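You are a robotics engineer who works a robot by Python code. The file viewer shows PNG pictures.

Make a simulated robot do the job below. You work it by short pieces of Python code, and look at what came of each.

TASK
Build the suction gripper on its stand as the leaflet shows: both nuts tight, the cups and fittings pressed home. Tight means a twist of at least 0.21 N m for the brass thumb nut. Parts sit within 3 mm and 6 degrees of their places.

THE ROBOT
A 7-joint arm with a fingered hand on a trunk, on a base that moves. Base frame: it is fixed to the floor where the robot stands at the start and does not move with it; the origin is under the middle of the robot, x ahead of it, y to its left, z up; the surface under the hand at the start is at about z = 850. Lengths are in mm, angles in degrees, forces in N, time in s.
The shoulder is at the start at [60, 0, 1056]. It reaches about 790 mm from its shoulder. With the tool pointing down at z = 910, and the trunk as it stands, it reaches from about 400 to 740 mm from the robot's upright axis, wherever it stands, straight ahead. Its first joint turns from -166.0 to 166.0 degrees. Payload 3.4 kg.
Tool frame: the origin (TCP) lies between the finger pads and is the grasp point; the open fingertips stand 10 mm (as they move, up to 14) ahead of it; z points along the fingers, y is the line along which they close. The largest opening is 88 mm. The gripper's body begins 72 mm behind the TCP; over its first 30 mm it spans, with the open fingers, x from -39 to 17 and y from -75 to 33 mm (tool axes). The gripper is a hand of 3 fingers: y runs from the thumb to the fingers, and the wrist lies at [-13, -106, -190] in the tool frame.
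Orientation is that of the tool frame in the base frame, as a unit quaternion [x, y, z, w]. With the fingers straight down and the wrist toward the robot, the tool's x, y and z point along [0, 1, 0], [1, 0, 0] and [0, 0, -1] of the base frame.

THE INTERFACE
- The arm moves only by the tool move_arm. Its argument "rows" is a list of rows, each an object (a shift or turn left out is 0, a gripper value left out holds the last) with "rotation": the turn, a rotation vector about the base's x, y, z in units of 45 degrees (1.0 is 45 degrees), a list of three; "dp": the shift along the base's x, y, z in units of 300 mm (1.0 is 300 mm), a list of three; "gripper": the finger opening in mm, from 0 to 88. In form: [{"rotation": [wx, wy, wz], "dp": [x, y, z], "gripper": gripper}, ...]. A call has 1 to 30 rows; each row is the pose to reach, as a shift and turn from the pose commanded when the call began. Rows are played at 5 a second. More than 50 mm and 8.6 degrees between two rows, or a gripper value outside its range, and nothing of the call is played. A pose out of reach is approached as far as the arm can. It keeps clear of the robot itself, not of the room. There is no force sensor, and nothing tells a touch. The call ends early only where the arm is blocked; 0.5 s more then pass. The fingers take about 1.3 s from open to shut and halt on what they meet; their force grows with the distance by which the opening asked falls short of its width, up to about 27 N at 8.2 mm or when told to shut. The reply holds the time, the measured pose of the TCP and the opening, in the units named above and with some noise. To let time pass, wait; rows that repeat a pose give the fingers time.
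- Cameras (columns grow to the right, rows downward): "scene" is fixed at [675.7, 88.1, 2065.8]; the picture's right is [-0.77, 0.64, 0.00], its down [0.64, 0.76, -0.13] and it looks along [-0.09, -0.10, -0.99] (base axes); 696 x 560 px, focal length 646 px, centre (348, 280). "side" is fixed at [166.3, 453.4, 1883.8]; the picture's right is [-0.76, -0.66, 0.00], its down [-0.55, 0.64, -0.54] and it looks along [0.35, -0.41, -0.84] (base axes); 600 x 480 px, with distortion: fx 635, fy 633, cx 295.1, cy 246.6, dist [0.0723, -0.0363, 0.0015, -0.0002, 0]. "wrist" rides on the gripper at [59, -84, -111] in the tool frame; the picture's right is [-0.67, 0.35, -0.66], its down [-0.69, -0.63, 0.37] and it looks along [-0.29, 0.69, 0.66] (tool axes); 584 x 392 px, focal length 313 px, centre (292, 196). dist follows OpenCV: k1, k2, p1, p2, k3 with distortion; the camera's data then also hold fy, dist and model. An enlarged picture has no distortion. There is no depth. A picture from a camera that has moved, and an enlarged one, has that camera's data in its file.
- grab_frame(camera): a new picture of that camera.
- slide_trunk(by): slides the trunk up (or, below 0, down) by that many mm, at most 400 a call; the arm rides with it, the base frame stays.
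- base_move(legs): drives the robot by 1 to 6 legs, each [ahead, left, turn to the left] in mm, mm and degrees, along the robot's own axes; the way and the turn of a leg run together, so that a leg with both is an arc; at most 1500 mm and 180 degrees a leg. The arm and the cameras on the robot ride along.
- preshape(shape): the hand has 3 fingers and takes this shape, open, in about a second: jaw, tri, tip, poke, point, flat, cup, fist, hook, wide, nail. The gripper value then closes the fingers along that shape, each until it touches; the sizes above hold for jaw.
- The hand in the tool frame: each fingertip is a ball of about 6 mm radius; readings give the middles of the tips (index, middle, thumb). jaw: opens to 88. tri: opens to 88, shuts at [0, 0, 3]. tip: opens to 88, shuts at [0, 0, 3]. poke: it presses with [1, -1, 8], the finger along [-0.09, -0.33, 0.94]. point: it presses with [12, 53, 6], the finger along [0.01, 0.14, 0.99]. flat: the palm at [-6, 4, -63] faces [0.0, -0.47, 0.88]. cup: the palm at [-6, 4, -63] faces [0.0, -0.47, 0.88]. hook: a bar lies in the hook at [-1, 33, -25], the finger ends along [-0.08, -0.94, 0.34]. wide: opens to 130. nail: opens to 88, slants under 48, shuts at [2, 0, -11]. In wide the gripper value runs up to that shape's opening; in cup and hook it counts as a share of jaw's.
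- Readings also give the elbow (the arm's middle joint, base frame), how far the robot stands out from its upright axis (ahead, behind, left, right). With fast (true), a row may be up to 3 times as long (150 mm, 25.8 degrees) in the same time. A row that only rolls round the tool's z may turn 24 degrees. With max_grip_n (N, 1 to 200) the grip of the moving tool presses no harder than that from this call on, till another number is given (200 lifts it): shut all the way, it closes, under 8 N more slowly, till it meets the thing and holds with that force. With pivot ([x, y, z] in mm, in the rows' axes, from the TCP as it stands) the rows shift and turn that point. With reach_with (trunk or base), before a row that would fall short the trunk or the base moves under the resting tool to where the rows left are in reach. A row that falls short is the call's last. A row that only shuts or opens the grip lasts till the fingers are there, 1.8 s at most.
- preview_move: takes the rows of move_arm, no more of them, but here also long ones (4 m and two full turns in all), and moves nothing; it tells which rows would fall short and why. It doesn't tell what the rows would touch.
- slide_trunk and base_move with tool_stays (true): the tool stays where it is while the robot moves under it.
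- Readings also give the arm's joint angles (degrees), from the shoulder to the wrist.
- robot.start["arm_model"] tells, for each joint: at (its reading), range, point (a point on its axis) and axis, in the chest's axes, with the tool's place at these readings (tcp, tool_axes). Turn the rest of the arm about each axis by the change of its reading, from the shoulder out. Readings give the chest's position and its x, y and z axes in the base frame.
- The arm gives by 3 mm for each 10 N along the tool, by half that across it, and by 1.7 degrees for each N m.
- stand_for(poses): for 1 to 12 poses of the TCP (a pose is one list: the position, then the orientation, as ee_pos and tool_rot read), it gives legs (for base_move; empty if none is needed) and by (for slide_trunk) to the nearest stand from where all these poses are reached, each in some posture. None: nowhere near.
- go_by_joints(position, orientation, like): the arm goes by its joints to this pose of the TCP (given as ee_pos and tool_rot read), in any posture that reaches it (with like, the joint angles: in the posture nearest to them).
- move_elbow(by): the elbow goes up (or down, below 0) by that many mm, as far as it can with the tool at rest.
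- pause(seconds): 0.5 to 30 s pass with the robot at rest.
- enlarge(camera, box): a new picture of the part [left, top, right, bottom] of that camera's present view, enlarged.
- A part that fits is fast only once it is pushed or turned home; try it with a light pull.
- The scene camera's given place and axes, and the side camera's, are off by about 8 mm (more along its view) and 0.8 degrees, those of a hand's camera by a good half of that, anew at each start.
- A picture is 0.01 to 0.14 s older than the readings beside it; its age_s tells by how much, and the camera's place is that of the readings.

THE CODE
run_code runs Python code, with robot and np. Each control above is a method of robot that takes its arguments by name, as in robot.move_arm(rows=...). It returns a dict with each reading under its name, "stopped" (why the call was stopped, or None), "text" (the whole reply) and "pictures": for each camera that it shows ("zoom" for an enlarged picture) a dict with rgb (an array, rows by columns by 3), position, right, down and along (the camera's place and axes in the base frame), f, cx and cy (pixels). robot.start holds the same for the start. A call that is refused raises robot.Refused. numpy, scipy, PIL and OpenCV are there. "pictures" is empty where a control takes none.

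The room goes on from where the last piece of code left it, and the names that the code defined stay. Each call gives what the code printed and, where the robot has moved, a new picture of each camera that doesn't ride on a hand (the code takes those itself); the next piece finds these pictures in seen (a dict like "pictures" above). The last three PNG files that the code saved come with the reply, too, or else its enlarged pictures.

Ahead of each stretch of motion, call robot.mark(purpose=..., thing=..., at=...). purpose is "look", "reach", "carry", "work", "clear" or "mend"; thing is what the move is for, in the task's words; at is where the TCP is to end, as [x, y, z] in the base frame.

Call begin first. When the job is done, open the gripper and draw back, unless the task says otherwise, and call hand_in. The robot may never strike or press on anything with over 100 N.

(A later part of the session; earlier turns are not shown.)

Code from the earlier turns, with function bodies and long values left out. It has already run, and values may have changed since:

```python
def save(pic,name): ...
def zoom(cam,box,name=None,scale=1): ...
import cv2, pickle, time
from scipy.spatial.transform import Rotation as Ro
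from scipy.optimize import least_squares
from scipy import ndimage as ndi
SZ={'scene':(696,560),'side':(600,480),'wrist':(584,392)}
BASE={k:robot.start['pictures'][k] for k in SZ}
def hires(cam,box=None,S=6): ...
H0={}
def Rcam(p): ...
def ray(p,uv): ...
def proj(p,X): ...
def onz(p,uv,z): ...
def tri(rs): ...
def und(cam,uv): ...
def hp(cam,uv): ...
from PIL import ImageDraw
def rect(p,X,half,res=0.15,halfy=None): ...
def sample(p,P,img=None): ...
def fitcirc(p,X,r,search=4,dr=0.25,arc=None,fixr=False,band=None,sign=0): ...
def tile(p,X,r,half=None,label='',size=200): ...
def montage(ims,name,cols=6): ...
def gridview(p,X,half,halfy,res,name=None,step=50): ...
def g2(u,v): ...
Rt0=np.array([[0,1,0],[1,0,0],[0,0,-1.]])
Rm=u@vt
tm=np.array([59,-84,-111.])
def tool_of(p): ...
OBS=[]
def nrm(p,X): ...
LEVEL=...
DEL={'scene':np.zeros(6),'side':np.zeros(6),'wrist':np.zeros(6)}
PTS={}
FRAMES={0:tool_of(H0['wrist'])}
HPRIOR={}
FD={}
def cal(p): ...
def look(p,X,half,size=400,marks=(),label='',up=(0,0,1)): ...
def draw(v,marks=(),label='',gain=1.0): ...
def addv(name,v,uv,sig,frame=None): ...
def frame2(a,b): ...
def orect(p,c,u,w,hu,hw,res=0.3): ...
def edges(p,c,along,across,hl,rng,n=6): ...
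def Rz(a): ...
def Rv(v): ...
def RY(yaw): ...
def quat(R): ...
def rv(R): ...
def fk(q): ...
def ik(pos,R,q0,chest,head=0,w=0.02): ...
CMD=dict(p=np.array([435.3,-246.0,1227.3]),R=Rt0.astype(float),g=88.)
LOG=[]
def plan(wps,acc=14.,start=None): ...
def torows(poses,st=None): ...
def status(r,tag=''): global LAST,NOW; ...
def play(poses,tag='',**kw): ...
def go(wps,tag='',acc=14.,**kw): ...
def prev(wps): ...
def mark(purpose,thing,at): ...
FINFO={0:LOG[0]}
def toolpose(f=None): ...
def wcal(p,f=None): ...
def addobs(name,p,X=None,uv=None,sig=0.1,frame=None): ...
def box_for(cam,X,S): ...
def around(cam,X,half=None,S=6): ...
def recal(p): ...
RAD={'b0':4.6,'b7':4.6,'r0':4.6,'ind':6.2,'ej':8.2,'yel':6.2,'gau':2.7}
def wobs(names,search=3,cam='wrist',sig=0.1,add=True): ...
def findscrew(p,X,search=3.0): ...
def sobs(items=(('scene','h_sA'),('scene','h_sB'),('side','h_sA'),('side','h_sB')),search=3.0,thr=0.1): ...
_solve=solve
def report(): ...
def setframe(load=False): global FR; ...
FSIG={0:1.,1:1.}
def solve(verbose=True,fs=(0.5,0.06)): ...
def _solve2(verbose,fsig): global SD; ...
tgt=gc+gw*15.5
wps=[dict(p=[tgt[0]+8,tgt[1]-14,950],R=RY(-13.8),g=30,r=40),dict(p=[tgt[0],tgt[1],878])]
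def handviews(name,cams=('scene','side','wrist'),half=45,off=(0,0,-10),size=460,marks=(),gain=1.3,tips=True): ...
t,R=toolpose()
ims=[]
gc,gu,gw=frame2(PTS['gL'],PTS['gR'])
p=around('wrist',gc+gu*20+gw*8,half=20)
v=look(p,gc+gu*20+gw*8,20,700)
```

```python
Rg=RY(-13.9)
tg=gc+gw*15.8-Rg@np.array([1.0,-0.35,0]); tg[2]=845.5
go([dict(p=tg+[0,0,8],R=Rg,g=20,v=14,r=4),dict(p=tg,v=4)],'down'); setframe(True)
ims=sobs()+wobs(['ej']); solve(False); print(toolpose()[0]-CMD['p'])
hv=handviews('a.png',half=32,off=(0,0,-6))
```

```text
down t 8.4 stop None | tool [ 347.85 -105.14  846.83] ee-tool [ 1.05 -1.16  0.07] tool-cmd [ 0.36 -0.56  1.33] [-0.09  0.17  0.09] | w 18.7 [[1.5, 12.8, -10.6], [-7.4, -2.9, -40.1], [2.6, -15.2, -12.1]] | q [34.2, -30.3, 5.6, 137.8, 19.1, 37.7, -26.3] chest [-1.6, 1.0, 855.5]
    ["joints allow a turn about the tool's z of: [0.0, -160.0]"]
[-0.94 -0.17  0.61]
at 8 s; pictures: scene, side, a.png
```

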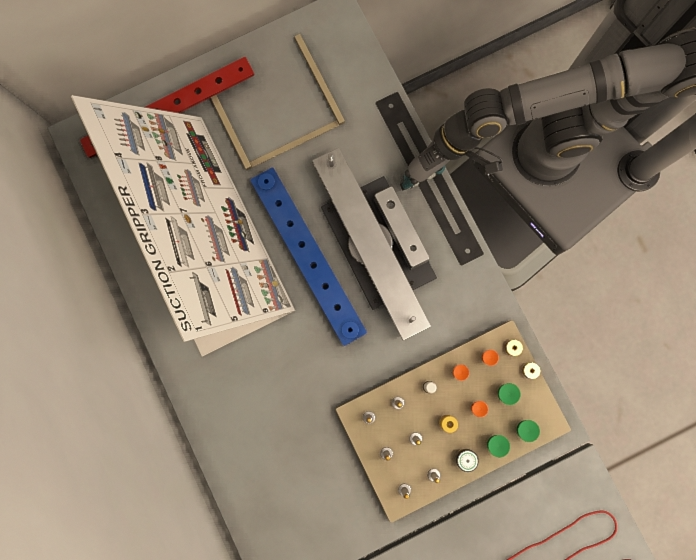

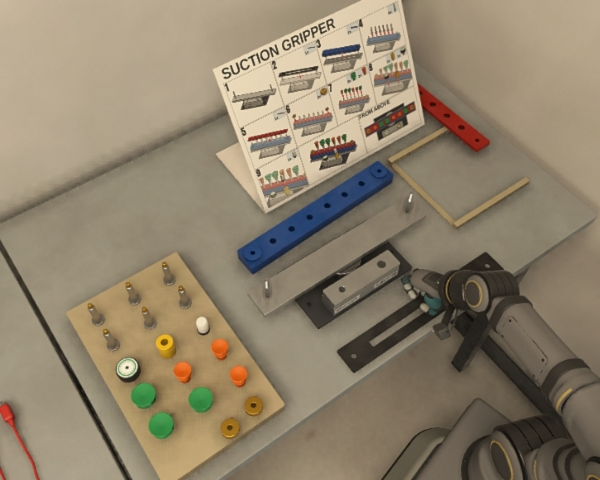

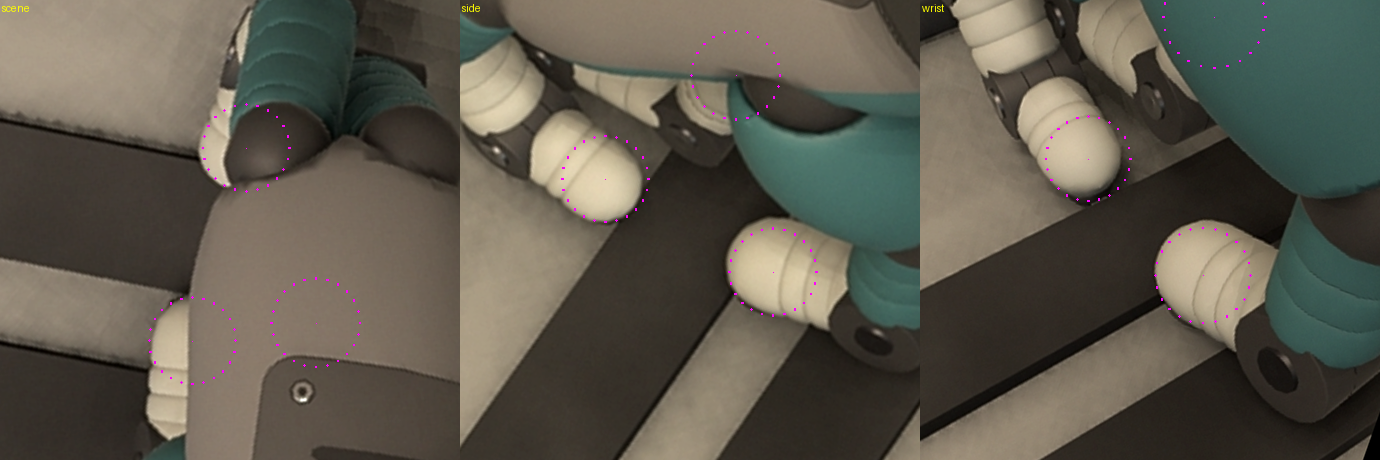

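```python
def grip(g,tag='grip',n=1,**kw):
    r=robot.move_arm(rows=[{'gripper':float(g)}]*n,**kw); CMD['g']=float(g); status(r,tag); return r
grip(0,max_grip_n=8); setframe(True); sobs(); wobs(['ej']); solve(False); print(toolpose()[0]-CMD['p'])
hv=handviews('a.png',half=32,off=(0,0,-6),tips=False)
```

```text
grip t 9.8 stop None | tool [ 348.05 -105.33  847.02] ee-tool [ 1.05 -1.27 -0.02] tool-cmd [ 0.56 -0.75  1.52] [-0.09  0.17  0.08] | w 14.5 [[1.7, 12.9, -9.7], [-6.5, -3.5, -46.7], [2.1, -15.3, -11.2]] | q [34.3, -30.2, 5.6, 137.7, 19.1, 37.7, -26.3] chest [-1.5, 0.9, 855.5]
    ["joints allow a turn about the tool's z of: [0.0, -160.0]"]
[-0.73 -0.46  0.78]
at 10 s; pictures: scene, side, a.png
```

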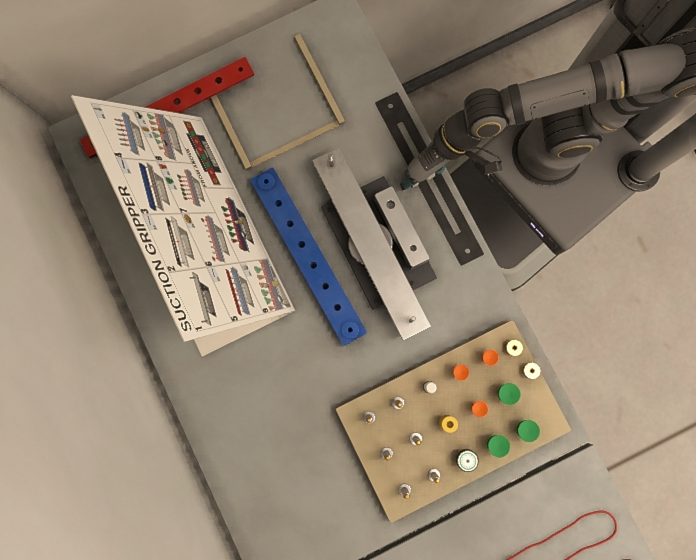

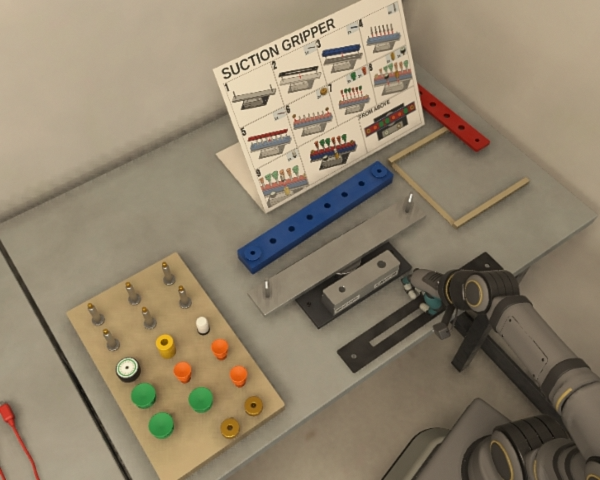

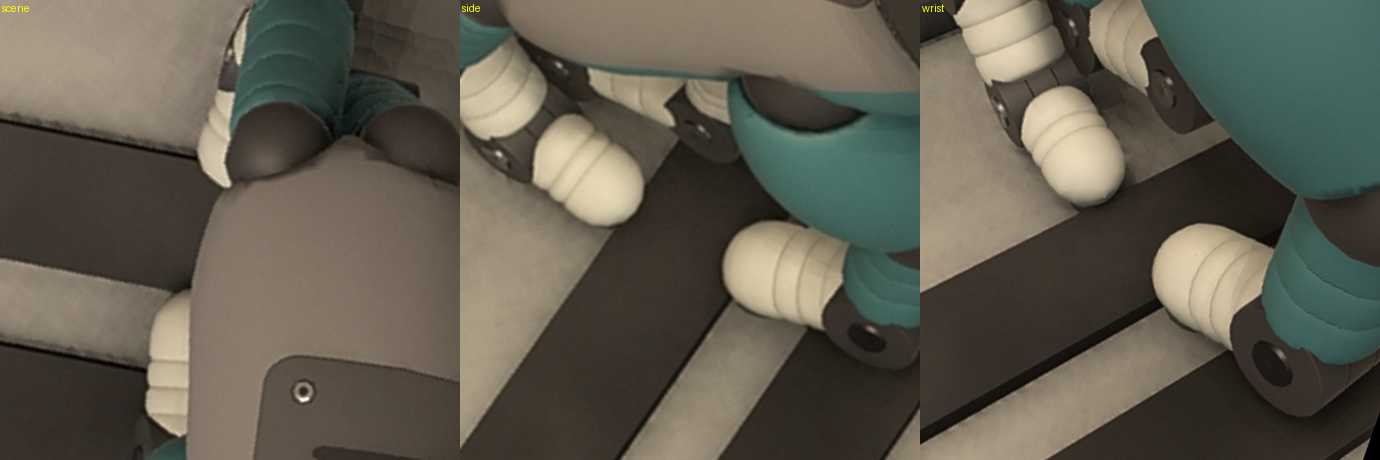

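```python
mark('carry','black gasket',[521,-72,897])
go([dict(p=CMD['p']+[0,0,24],v=7)],'lift',acc=5); setframe(); sobs(); wobs(['ej']); solve(False); print(toolpose()[0]-CMD['p'])
hv=handviews('a.png',half=45,off=(0,0,-6),tips=False)
zoom('side',[320,220,520,380],'b.png',1.5)
```

```text
lift t 11.2 stop None | tool [ 347.64 -104.21  869.52] ee-tool [ 0.16 -1.79  0.98] tool-cmd [0.15 0.37 0.02] [-0.09  0.08  0.1 ] | w 14.1 [[1.9, 11.9, -11.2], [-7.7, -2.2, -48.8], [2.6, -14.9, -11.3]] | q [34.8, -31.3, 5.7, 134.1, 17.9, 42.3, -24.8] chest [-1.6, 0.9, 855.5]
    ["joints allow a turn about the tool's z of: [0.0, -160.0]"]
[-0.67 -0.27  0.06]
at 11 s; pictures: scene, side, a.png, b.png
```

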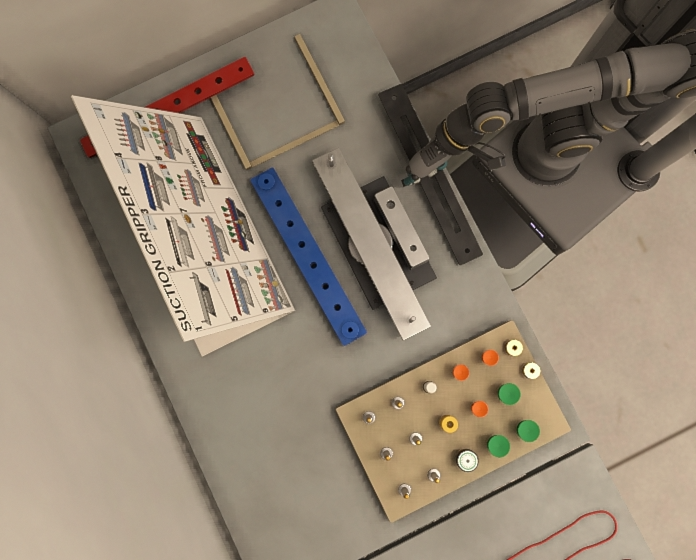

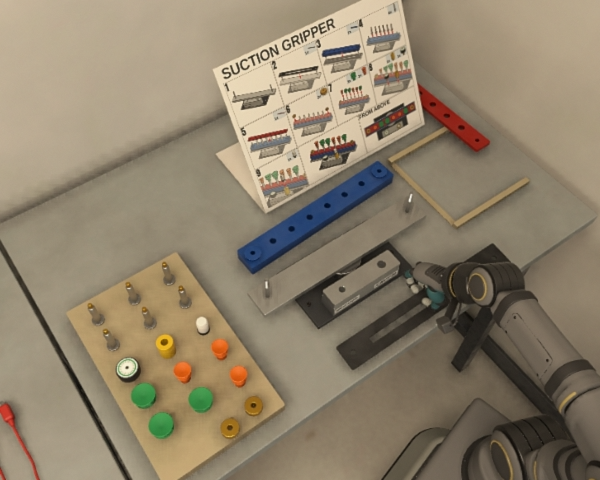

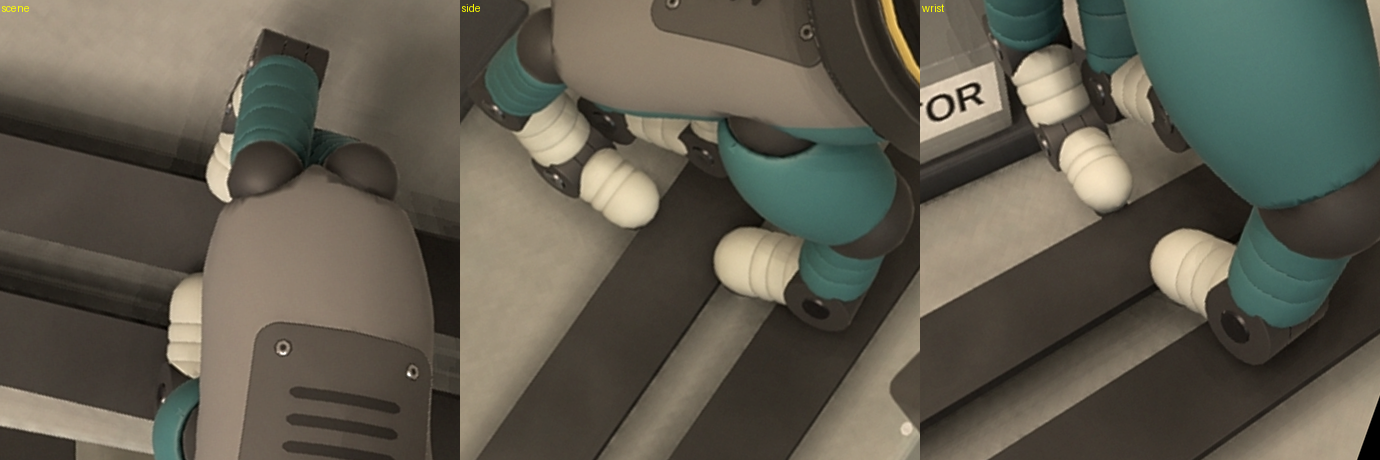

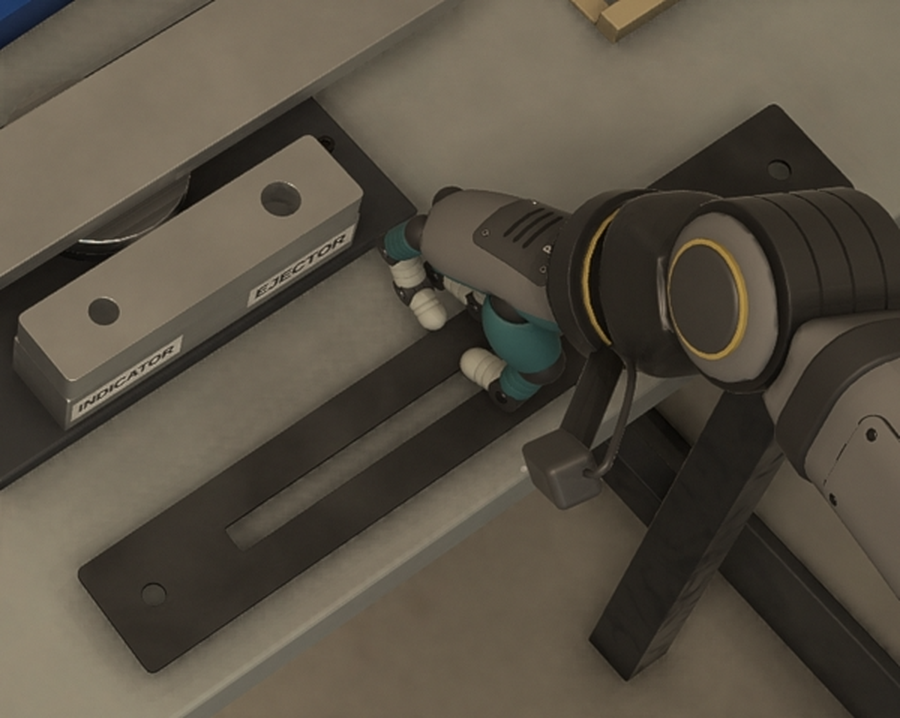

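```python
def mline(a,b,nrm_,zt,zb,step=4,mode='sil'):
    a=np.array(a,float);b=np.array(b,float);n=max(int(np.linalg.norm(b-a)/step),2)
    return [(a+(b-a)*t,np.array(nrm_,float),zt,zb,mode) for t in np.linspace(0,1,n)]
def mcirc(c,r,zt,zb,hole=True,n=24,mode='sil'):
    return [(np.array(c)+r*np.array([np.cos(t),np.sin(t)]),(-1 if hole else 1)*np.array([np.cos(t),np.sin(t)]),zt,zb,mode) for t in np.linspace(0,2*np.pi,n,endpoint=False)]
def mbox(hw,hl,zt,zb,sgn=1,inset=4,mode='sil'):
    m=[]
    for s in (1,-1):
        m+=mline([s*hw,-hl+inset],[s*hw,hl-inset],[s*sgn,0],zt,zb,4,mode)+mline([-hw+inset,s*hl],[hw-inset,s*hl],[0,s*sgn],zt,zb,2,mode)
    return m
def mpoints(model,T,p):
    t,R=T; cl=R.T@(p['position']-t); P=[];Tn=[]
    for q,n,zt,zb,mode in model:
        vis=n@(cl[:2]-q)>0
        z=zb if (vis and mode=='sil') else zt
        if mode=='far' and vis: continue
        P.append([q[0],q[1],z]); Tn.append([-n[1],n[0],0])
    return np.array(P),np.array(Tn)
def mfit(model,T,pics,ranges=(4,2,1,0.6),dof=(1,1,1,1,1,1),prior=None,verbose=True,gmin=1.5):
    """object frame: x across, y along, z up. Returns pose (t,R)"""
    t,R=np.array(T[0],float),T[1].copy(); dof=np.array(dof,bool)
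    for p in pics:
        if 'sq' not in p: p['sq']=cv2.GaussianBlur(np.sqrt(p['rgb'].astype(np.float32)+6)*16,(0,0),0.8)
    for rg in ranges:
        M=[]
        for p in pics:
            P,Tn=mpoints(model,(t,R),p); W=t+P@R.T; D=(W-p['position'])@p['along']; uv=proj(p,W); tn=proj(p,W+0.1*Tn@R.T)-uv; tn/=np.linalg.norm(tn,axis=1,keepdims=True); nn=np.stack([tn[:,1],-tn[:,0]],-1)
            sc=p['f']/D; h,w=p['rgb'].shape[:2]; mg=(rg+1)*sc
            ok=(D>20)&(uv[:,0]>mg)&(uv[:,1]>mg)&(uv[:,0]<w-mg)&(uv[:,1]<h-mg)
            if ok.sum()==0: continue
            P,uv,nn,tn,sc=P[ok],uv[ok],nn[ok],tn[ok],sc[ok]
            a=np.arange(-rg-0.5,rg+0.501,0.05); S=0
            for b in (-0.4,0,0.4):
                Q=(uv[:,None]+nn[:,None]*(a[None,:]*sc[:,None])[...,None]+(tn*b*sc[:,None])[:,None]).astype(np.float32)-0.5
                S=S+cv2.remap(p['sq'],Q[...,0],Q[...,1],cv2.INTER_CUBIC)/3
            g=np.linalg.norm(ndi.gaussian_filter1d(S,3,axis=1,order=1),axis=-1)[:,10:-10]*20; aa=a[10:-10]
            gw_=g*np.exp(-0.5*(aa/rg)**2); k=gw_.argmax(1); gm=g[np.arange(len(k)),k]
            good=(k>0)&(k<len(aa)-1)&(gm>gmin*8)
            M.append((p,P[good],(uv+nn*(aa[k]*sc)[:,None])[good],nn[good],sc[good],np.minimum(gm[good]/60,1)**0.5))
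        def f(x,raw=False):
            d=np.zeros(6);d[dof]=x; Rn=R@Rv(d[3:]); tn_=t+R@d[:3]
            e=[((proj(p,tn_+P@Rn.T)-q)*nn).sum(1)/sc*(1 if raw else w) for p,P,q,nn,sc,w in M]
            if raw: return e
            return np.concatenate(e)
        fs=max(rg/5,0.12)
        def ff(x):
            e=f(x)/fs; e=np.sign(e)*np.sqrt(np.log1p(e**2)); d=np.zeros(6); d[dof]=x
            return np.r_[e,x*0.05] if prior is None else np.r_[e,x*0.05,prior(t+R@d[:3],R@Rv(d[3:]))]
        s=least_squares(ff,np.zeros(dof.sum())); d=np.zeros(6); d[dof]=s.x; e=f(s.x,True)
        t=t+R@d[:3]; R=R@Rv(d[3:])
    if verbose: print('  fit',[(m[0]['cam'],len(x),int((np.abs(x)<0.25).sum())) for m,x in zip(M,e)],'t',t,'yaw,rx,ry',Ro.from_matrix(R).as_euler('ZXY',degrees=True),'sd',np.sqrt(np.diag(np.linalg.inv(s.jac.T@s.jac))))
    return t,R
def mshow(model,T,pics,name,size=460,gain=1.6,cols=3):
    ims=[]
    for p in pics:
        P,_=mpoints(model,T,p); im=draw(p,[('pts',T[0]+P@T[1].T)],p['cam'],gain); ims.append(im.resize((600,480)) if im.size!=(600,480) else im)
    montage(ims,name,cols)
solve(False)
SC=cal(H0['scene']);SI=cal(H0['side']);WR=wcal(H0['wrist'],0)
HS=np.linalg.norm(PTS['b0']-PTS['b7'])/2; print(HS,np.linalg.norm(PTS['tL']-PTS['tR'])/2)
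print(edges(SC,gc+[0,0,1],gw,gu,3,(-200,200),10))
GM=mbox(25.3,180.9,0,-3)+mbox(6.1,119.3,0,-3,-1,2)+mcirc([0,HS],4.6,0,-3)+mcirc([0,-HS],4.6,0,-3)
Tg0=mfit(GM,(gc+[0,0,1],Rz(-13.9)),[SC,SI],ranges=(1.5,1,0.6,0.5))
```

```text
160.15876569967193 160.10774135791422
[(-179.85, 183), (-164.4, 62), (-163.55, 82), (-155.4, 42), (-121.85, 97), (-121.1, 191), (121.85, 44), (122.45, 109), (156.25, 70), (180.75, 208)]
  fit [('scene', 308, 175), ('side', 370, 347)] t [332.68 -99.88 852.63] yaw,rx,ry [-13.61   0.36   2.97] sd [0.01 0.03 0.03 0.01 0.08 0.01]
at 11 s; pictures: none, as the robot has not moved
```

```python
GM=mbox(25.1,180.2,0,-3)+mbox(6.05,121.6,0,-3,-1,2)+mcirc([0,HS],4.55,0,-3)+mcirc([0,-HS],4.55,0,-3)
Tg0=mfit(GM,(gc+[0,0,1],Rz(-13.7)),[SC,SI],ranges=(1.5,1,0.6,0.5),dof=(1,1,1,0,0,1))
def barpics(T,cams=('scene','side'),ss=(150,50,-50,-150),wr=(45,)):
    ps=[]
    for cam in cams:
        for s in ss: ps.append(around(cam,T[0]+T[1]@[0,s,0]))
    for s in wr: ps.append(around('wrist',T[0]+T[1]@[0,s,0],S=1.5))
    return ps
T=(Tg0[0]+[-1,0,21],Tg0[1]@Rv([-2,0,0]))
ps=barpics(T)
T=mfit(GM,T,ps,ranges=(7,5,3,2,1,0.6)); mshow(GM,T,[ps[i] for i in (0,3,4,7,8)],'a.png')
def inhand(T):
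    t,R=toolpose(); return R.T@(T[0]-t),R.T@T[1]
print(inhand(T)[0])
```

```text
fit [('scene', 387, 379), ('side', 392, 384)] t [332.7  -99.52 852.52] yaw,rx,ry [-13.69   0.     0.  ] sd [0.01 0.02 0.02 0.  ]
  fit [('scene', 94, 78), ('scene', 94, 85), ('scene', 129, 121), ('scene', 131, 124), ('side', 146, 142), ('side', 156, 145), ('side', 124, 100), ('side', 83, 62), ('wrist', 120, 112)] t [331.24 -98.49 874.23] yaw,rx,ry [-15.08  -4.57  -3.1 ] sd [0.01 0.02 0.02 0.01 0.07 0.  ]
[  2.44 -16.65  -4.67]
at 11 s; pictures: a.png
```

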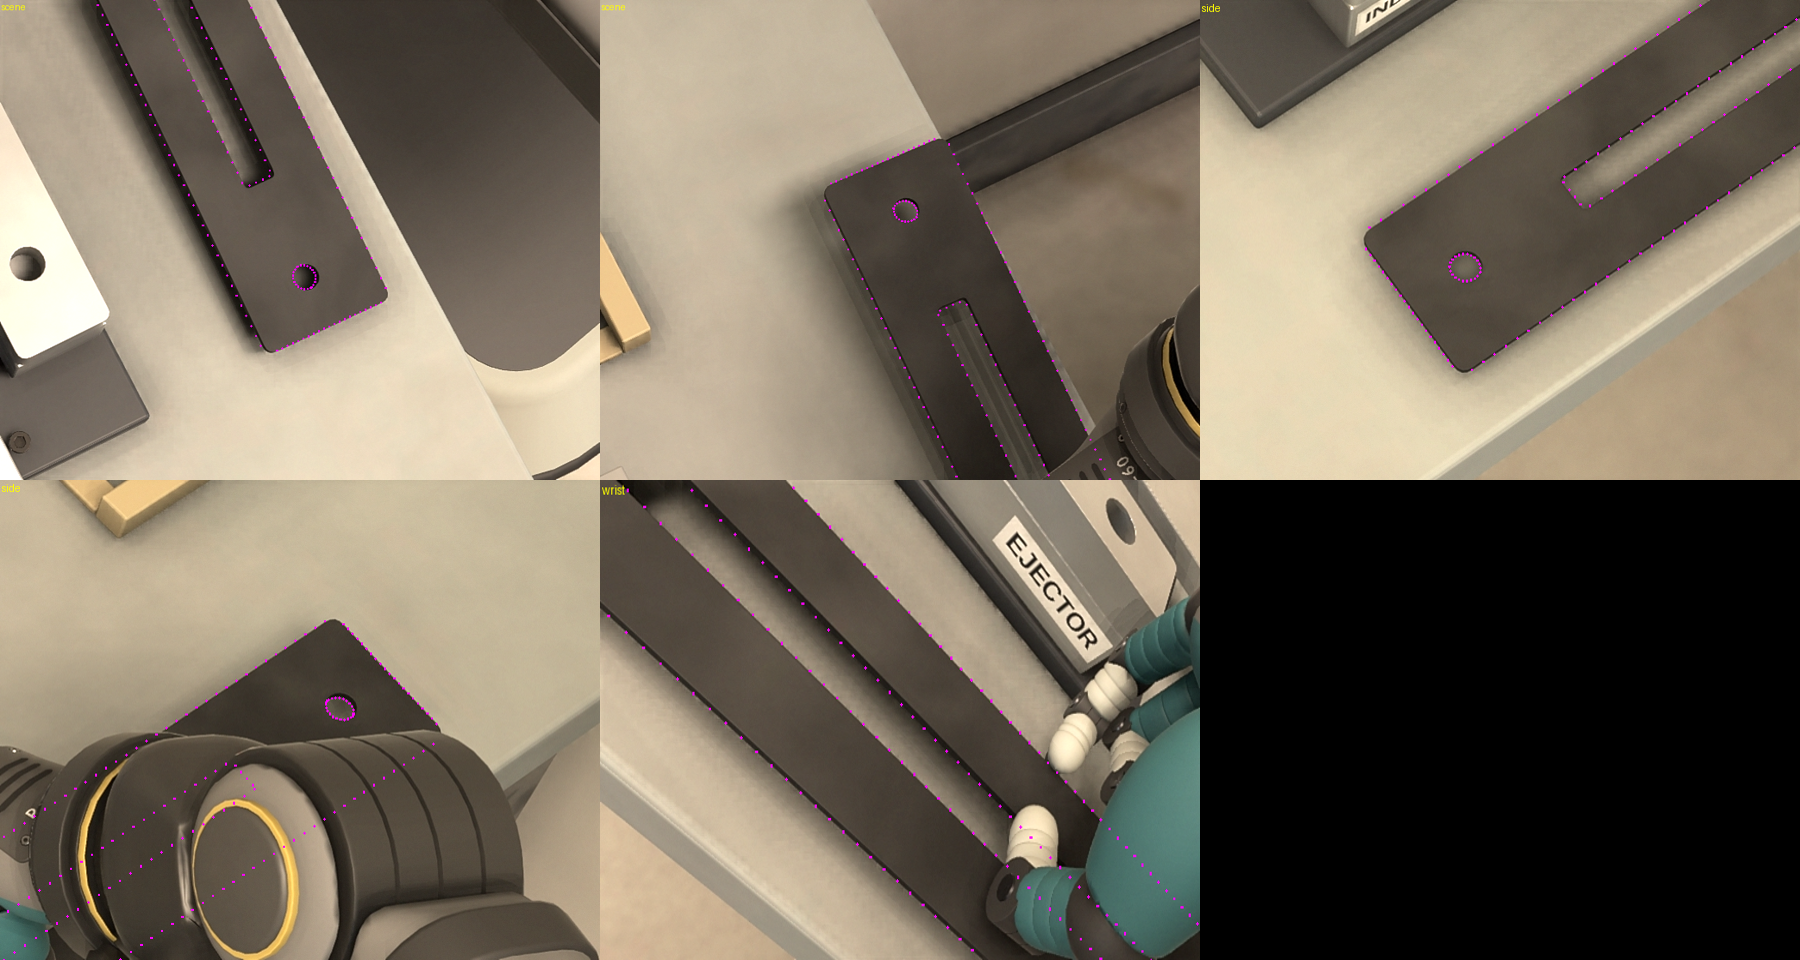

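```python
_mp=mpoints
def mpoints(model,T,p):
    return model(T,p) if callable(model) else _mp(model,T,p)
def revolve(cyls=(),rims=(),step=1.5):
    def f(T,p):
        t,R=T; cl=R.T@(p['position']-t); D=np.hypot(cl[0],cl[1]); a0=np.arctan2(cl[1],cl[0]); P=[];Tn=[]
        for z0,z1,r in cyls:
            if D<r*1.5: continue
            for s in (1,-1):
                a=a0+s*np.arccos(r/D)
                for z in np.linspace(z0,z1,max(int(abs(z1-z0)/step),2)): P.append([r*np.cos(a),r*np.sin(a),z]); Tn.append([0,0,1])
        for z,r,which in rims:
            rg={'all':(-180,170),'far':(100,260),'near':(-80,80)}.get(which,which) if isinstance(which,str) else which
            for a in a0+np.radians(np.linspace(rg[0],rg[1],int(abs(rg[1]-rg[0])/10)+1)): P.append([r*np.cos(a),r*np.sin(a),z]); Tn.append([-np.sin(a),np.cos(a),0])
        return np.array(P),np.array(Tn,float)
    return f
STUD=revolve([(-50,-5,4.0)],[(0,3.1,'all')])
ims=[];ST={}
for n,pp in (('tL',[SC,SI]),('tR',[SC,SI,WR])):
    Ts=mfit(STUD,(PTS[n],np.eye(3)),pp,ranges=(0.8,0.6,0.5),dof=(1,1,1,0,0,0),gmin=0.6); ST[n]=Ts[0]
    for p in pp:
        v=look(p,Ts[0]-[0,0,26],32,460,up=(0,0,1)); P,_=mpoints(STUD,Ts,p); ims.append(draw(v,[('pts',Ts[0]+P[::2])],n+p['cam'],1.4))
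montage(ims,'a.png',3); print(ST,np.linalg.norm(ST['tL']-ST['tR']))
```

```text
fit [('scene', 96, 89), ('side', 88, 69)] t [543.13  87.32 960.54] yaw,rx,ry [-0.  0.  0.] sd [0.03 0.02 0.12]
  fit [('scene', 94, 78), ('side', 89, 76), ('wrist', 95, 71)] t [ 467.36 -224.15  960.91] yaw,rx,ry [-0.  0.  0.] sd [0.02 0.02 0.08]
{'tL': array([543.13,  87.32, 960.54]), 'tR': array([ 467.36, -224.15,  960.91])} 320.5546098085016
at 11 s; pictures: a.png
```

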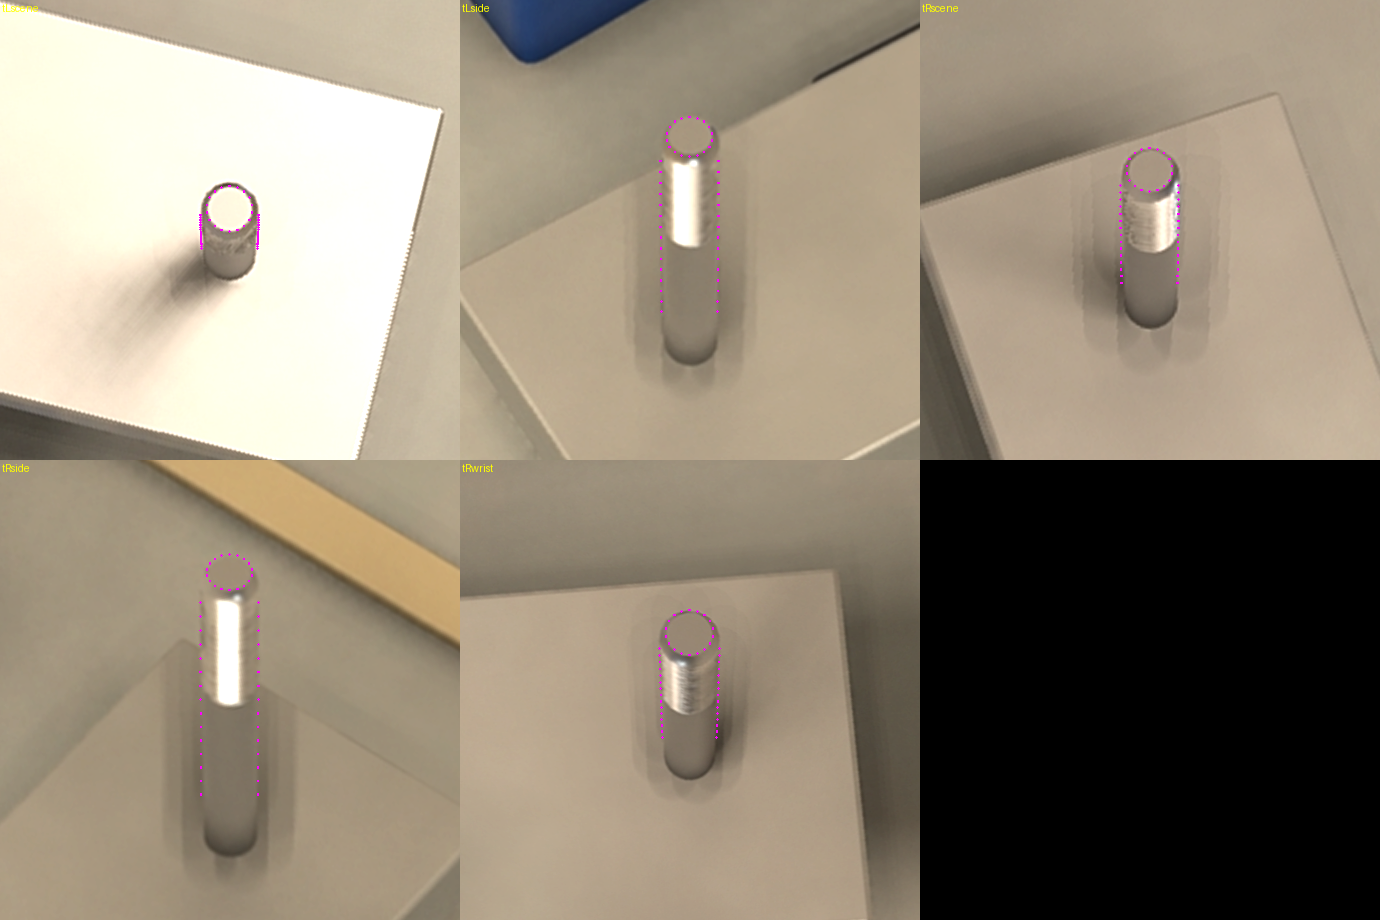

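```python
SCn=(ST['tL']+ST['tR'])/2; SCn[2]=0; d=ST['tL']-ST['tR']; SYAW=-np.degrees(np.arctan2(d[0],d[1])); RS=Rz(SYAW); print(SCn,SYAW)
def S(a,b,z): return SCn+RS@np.array([a,b,0.])+[0,0,z]
def toolfor(Tobj,ih):
    R=Tobj[1]@ih[1].T; return Tobj[0]-R@ih[0],R
IH=inhand(T)
def wp(Tobj,**k):
    p,R=toolfor(Tobj,IH); return dict(p=p,R=R,**k)
wps=[wp((S(-165,10,935),T[1]@Rv([2,1,0])),v=22,r=40),wp((S(-70,3,980),RS),v=28,r=40),wp((S(0,0,973),RS),v=28)]
prev(wps); go(wps,'over',acc=6); setframe()
ims=sobs(); montage(ims,'b.png'); solve(False); print(toolpose()[0]-CMD['p'])
def predicted():
    t,R=toolpose(); return t+R@IH[0],R@IH[1]
T=predicted(); ps=barpics(T)
T=mfit(GM,T,ps,ranges=(7,5,3,2,1,0.6)); mshow(GM,T,[ps[i] for i in (0,3,4,7,8)],'a.png')
def holeerr(T,zb=0):
    for n,s in (('tL',1),('tR',-1)): 
        h=T[0]+T[1]@[0,s*HS,zb]; print(n,'hole-stud (across, along, z)',RS.T@(h-ST[n]))
holeerr(T,-3); print(inhand(T)[0])
```

```text
[505.25 -68.41   0.  ] -13.672064118264732
13 rows; every row is in reach
over t 14.9 stop None | tool [522.37 -75.27 968.57] ee-tool [-0.97 -1.23  0.03] tool-cmd [ 1.58 -1.32  1.3 ] [-0.07  0.11  0.07] | w 14.1 [[3.7, 12.0, -10.6], [-7.1, -0.3, -50.3], [0.1, -14.4, -9.8]] | q [32.2, 7.1, 21.7, 80.2, 0.4, 59.2, 2.5] chest [-1.2, 0.8, 855.4]
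    ["joints allow a turn about the tool's z of: [80.0, -80.0]"]
[0.26 0.08 0.1 ]
  fit [('scene', 27, 22), ('scene', 25, 14), ('scene', 40, 19), ('scene', 20, 9), ('side', 27, 13), ('side', 52, 32), ('side', 54, 28), ('side', 38, 21), ('wrist', 18, 11)] t [503.43 -63.   975.91] yaw,rx,ry [-13.39  -1.9   11.1 ] sd [0.03 0.03 0.05 0.04 0.12 0.02]
tL hole-stud (across, along, z) [-4.42  4.52  7.12]
tR hole-stud (across, along, z) [-2.82  4.94 17.36]
[  7.4  -19.97  -6.9 ]
at 15 s; pictures: scene, side, b.png, a.png
```

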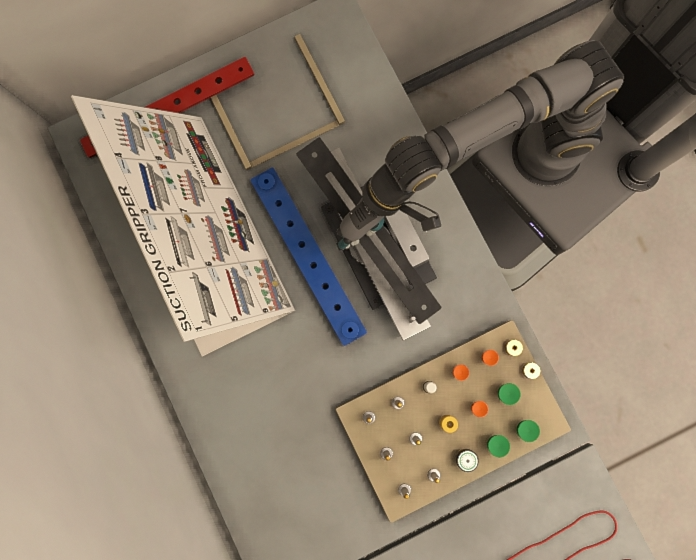

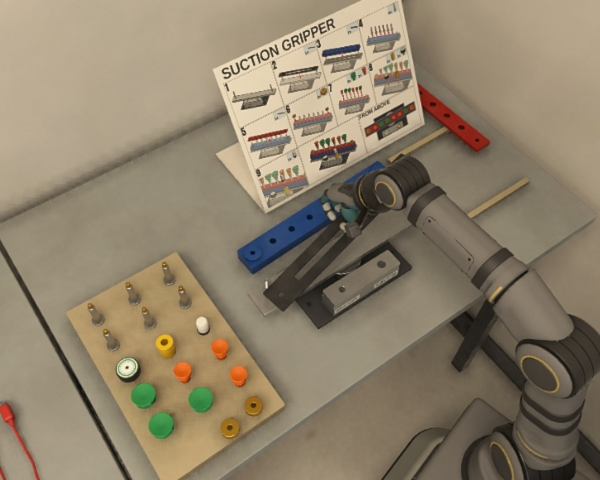

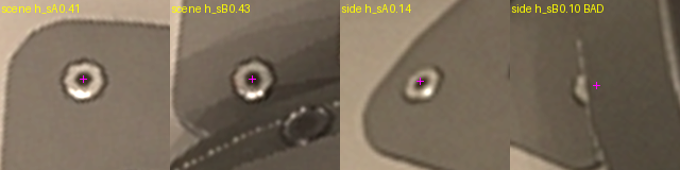

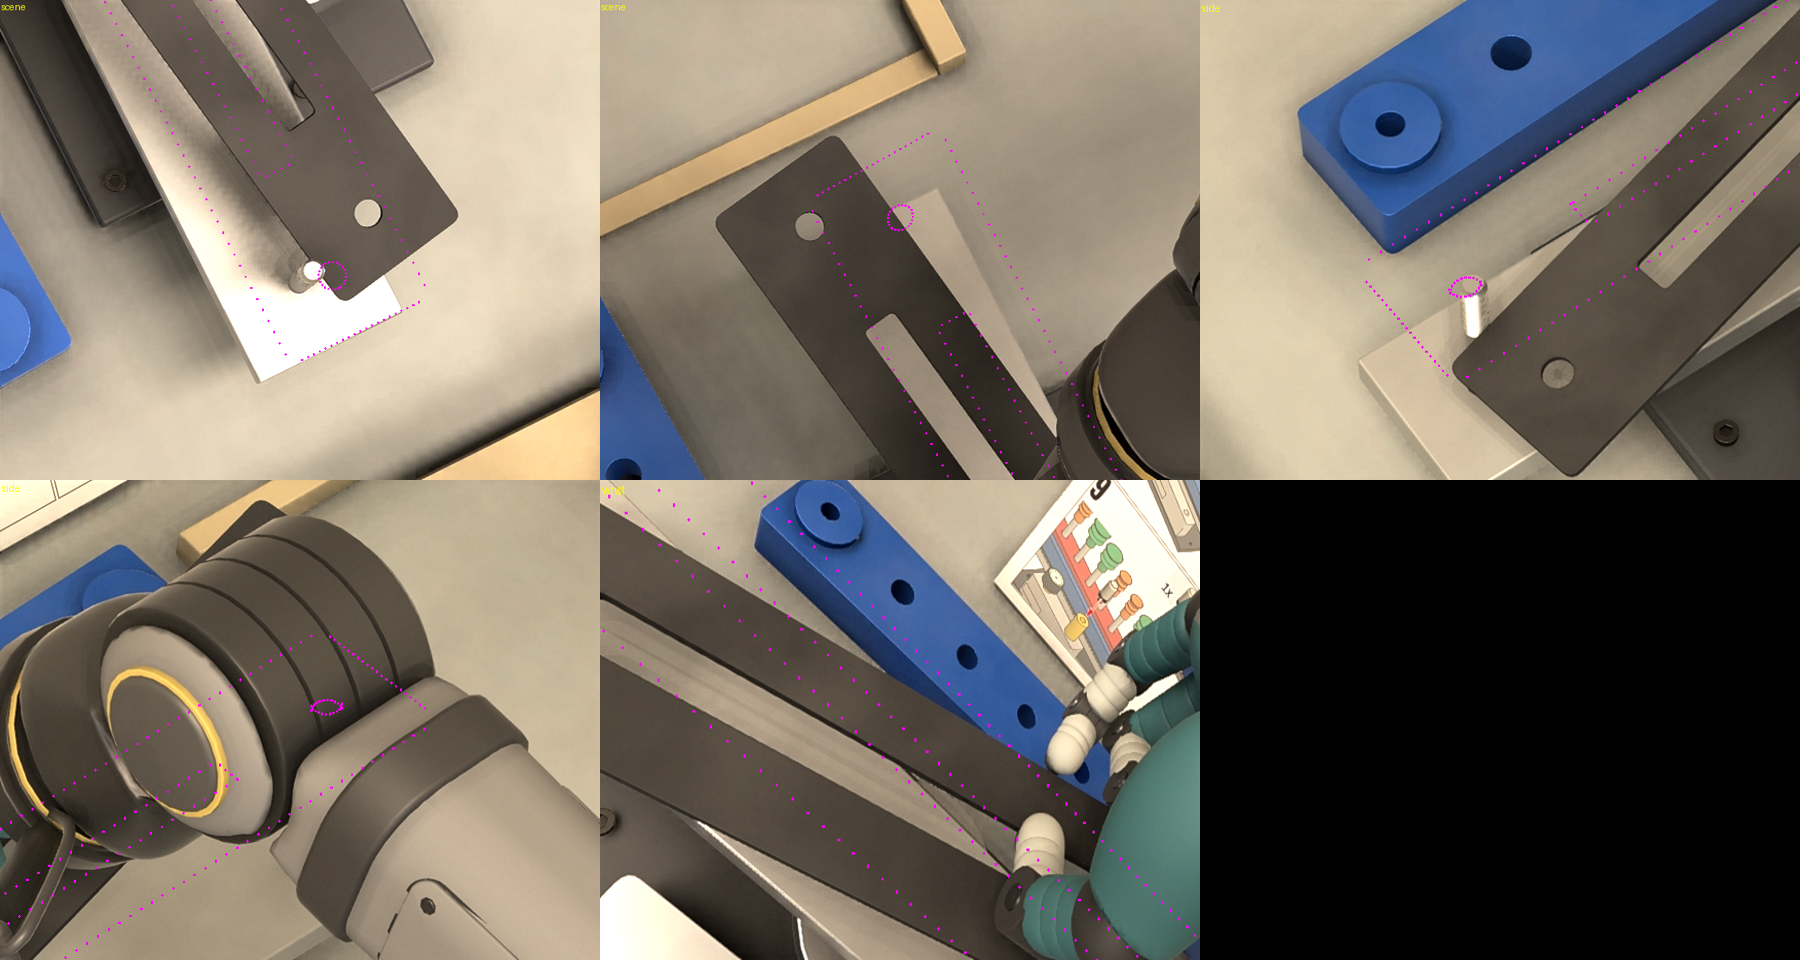

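```python
hL,e=tri([ray(ps[0],(427,248.5)),ray(ps[4],(357,373))]); print(hL,e)
o,d=ray(ps[3],(242,263.7)); ss=np.arange(900,1300,0.1); P=o+ss[:,None]*d; k=np.argmin(np.abs(np.linalg.norm(P-hL,axis=1)-2*HS)+(P[:,2]<hL[2])*100); hR=P[k]; print(hR)
def Tfrom(hL,hR):
    y=(hL-hR)/np.linalg.norm(hL-hR); x=np.cross(y,[0,0,1]); x/=np.linalg.norm(x); return (hL+hR)/2,np.stack([x,y,np.cross(x,y)],1)
T=mfit(GM,Tfrom(hL,hR),ps,ranges=(5,3,2,1,0.6)); mshow(GM,T,[ps[i] for i in (0,3,4,5,8)],'a.png')
holeerr(T,-3); print(inhand(T)[0], rv(inhand(T)[1]@Rt0))
hv=handviews('b.png',half=25,off=(0,0,-6),tips=False,cams=('wrist','side'),size=600,gain=1.8)
```

```text
[513.96  84.44 939.56] [0.1356739560915956, 0.13567395609153116]
[ 495.83 -227.98 1007.88]
  fit [('scene', 122, 115), ('scene', 149, 140), ('scene', 134, 122), ('scene', 135, 130), ('side', 135, 127), ('side', 145, 135), ('side', 91, 76), ('side', 42, 30), ('wrist', 124, 94)] t [504.53 -72.09 972.81] yaw,rx,ry [ -3.46 -11.72   1.42] sd [0.01 0.02 0.02 0.01 0.06 0.  ]
tL hole-stud (across, along, z) [-27.6  -10.29 -23.19]
tR hole-stud (across, along, z) [28.02  1.59 41.48]
[ -1.44 -16.79  -4.65] [ -2.27 -16.46  -8.51]
at 15 s; pictures: a.png, b.png
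```

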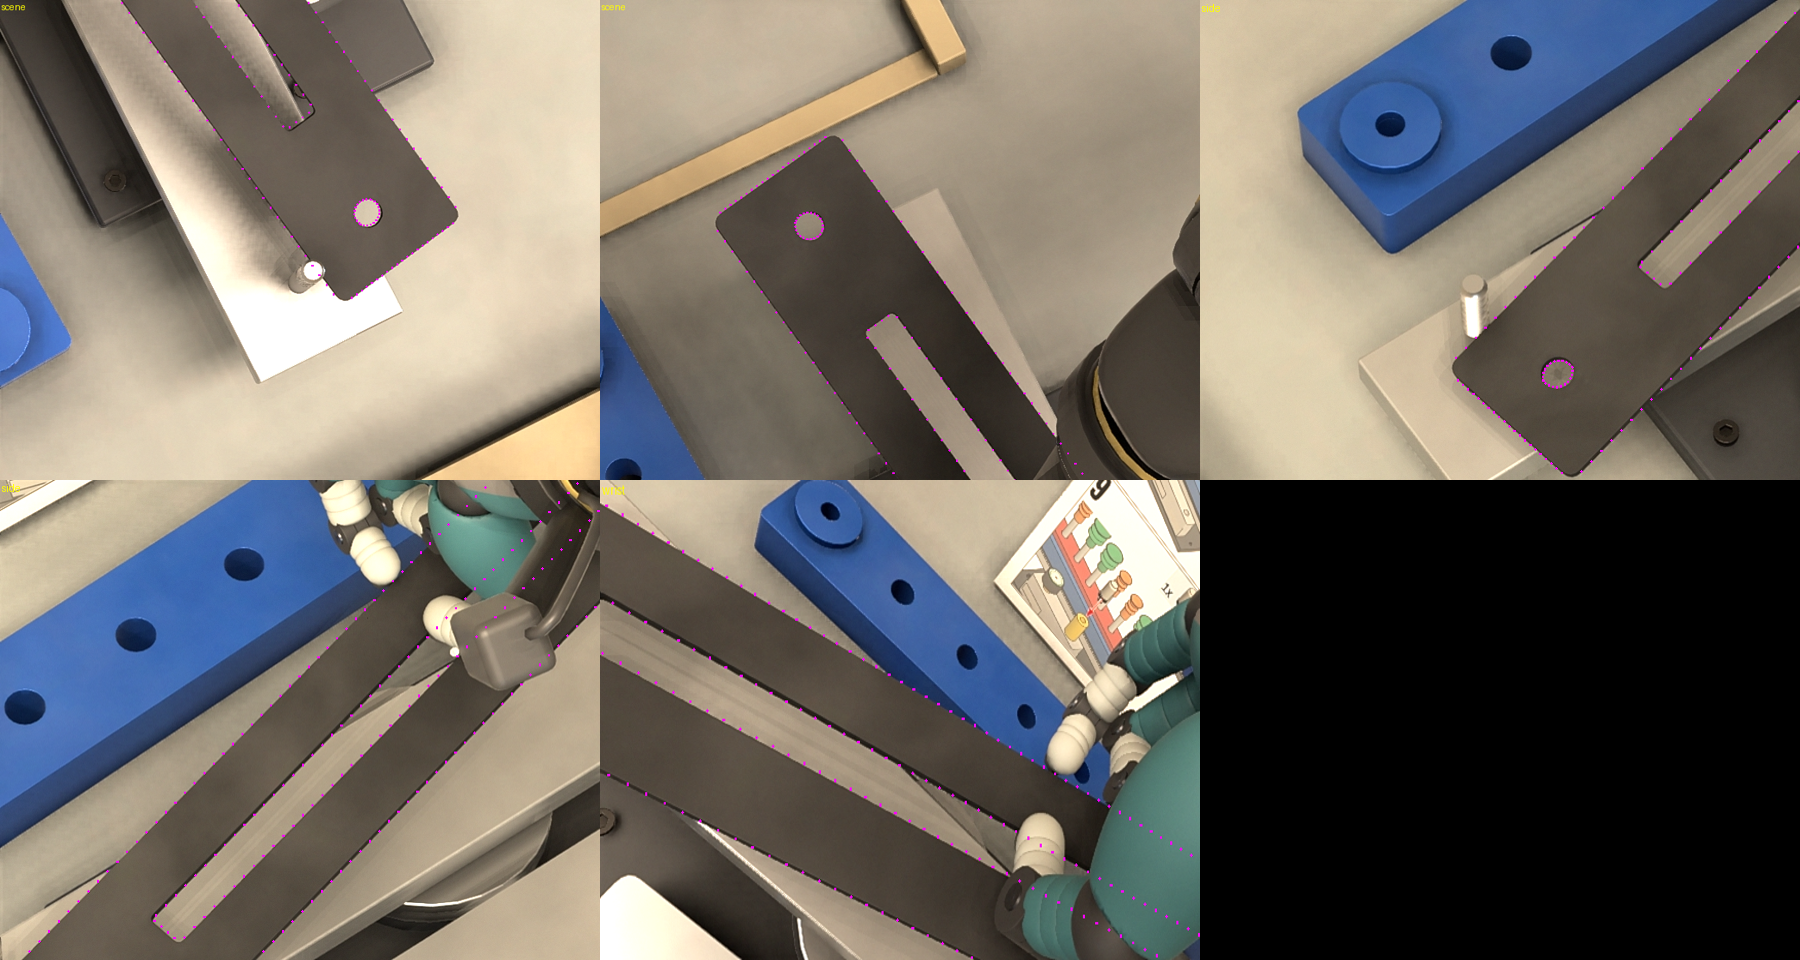

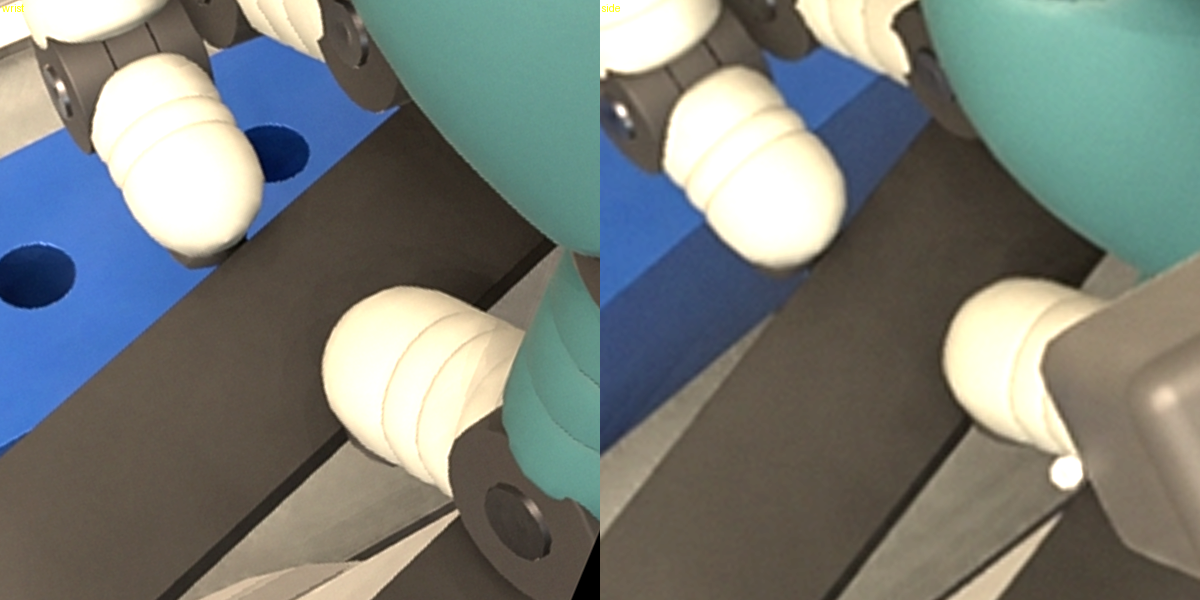

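```python
mark('mend','black gasket',CMD['p']+RS@[-32,0,32])
p0=CMD['p'].copy()
go([dict(p=p0+RS@[-31,0,2],v=10,r=8),dict(p=p0+RS@[-33,0,34],v=10)],'back',acc=4,max_grip_n=14); setframe()
sobs(items=(('scene','h_sA'),('scene','h_sB'))); solve(False); print(toolpose()[0]-CMD['p'])
t,R=toolpose(); c=t+R@np.array([1,-16.7,-4.65])
ps=barpics((c,RS))
montage([draw(ps[i],[],'%d'%i,1.5).resize((600,480)) for i in (0,3,4,7,8)],'a.png',3)
```

```text
back t 17.1 stop None | tool [ 489.29  -67.16 1001.72] ee-tool [-0.49 -1.64  0.18] tool-cmd [ 0.56 -1.01  0.44] [ 0.    0.08 -0.22] | w 12.3 [[5.0, 12.4, -8.9], [-7.1, -0.3, -50.3], [2.7, -14.3, -10.5]] | q [33.1, 0.7, 20.7, 80.8, 3.6, 64.5, 1.1] chest [-1.2, 0.9, 855.4]
    ["joints allow a turn about the tool's z of: [80.0, -90.0]"]
[ 0.4  -0.16 -0.05]
at 17 s; pictures: scene, side, a.png
```

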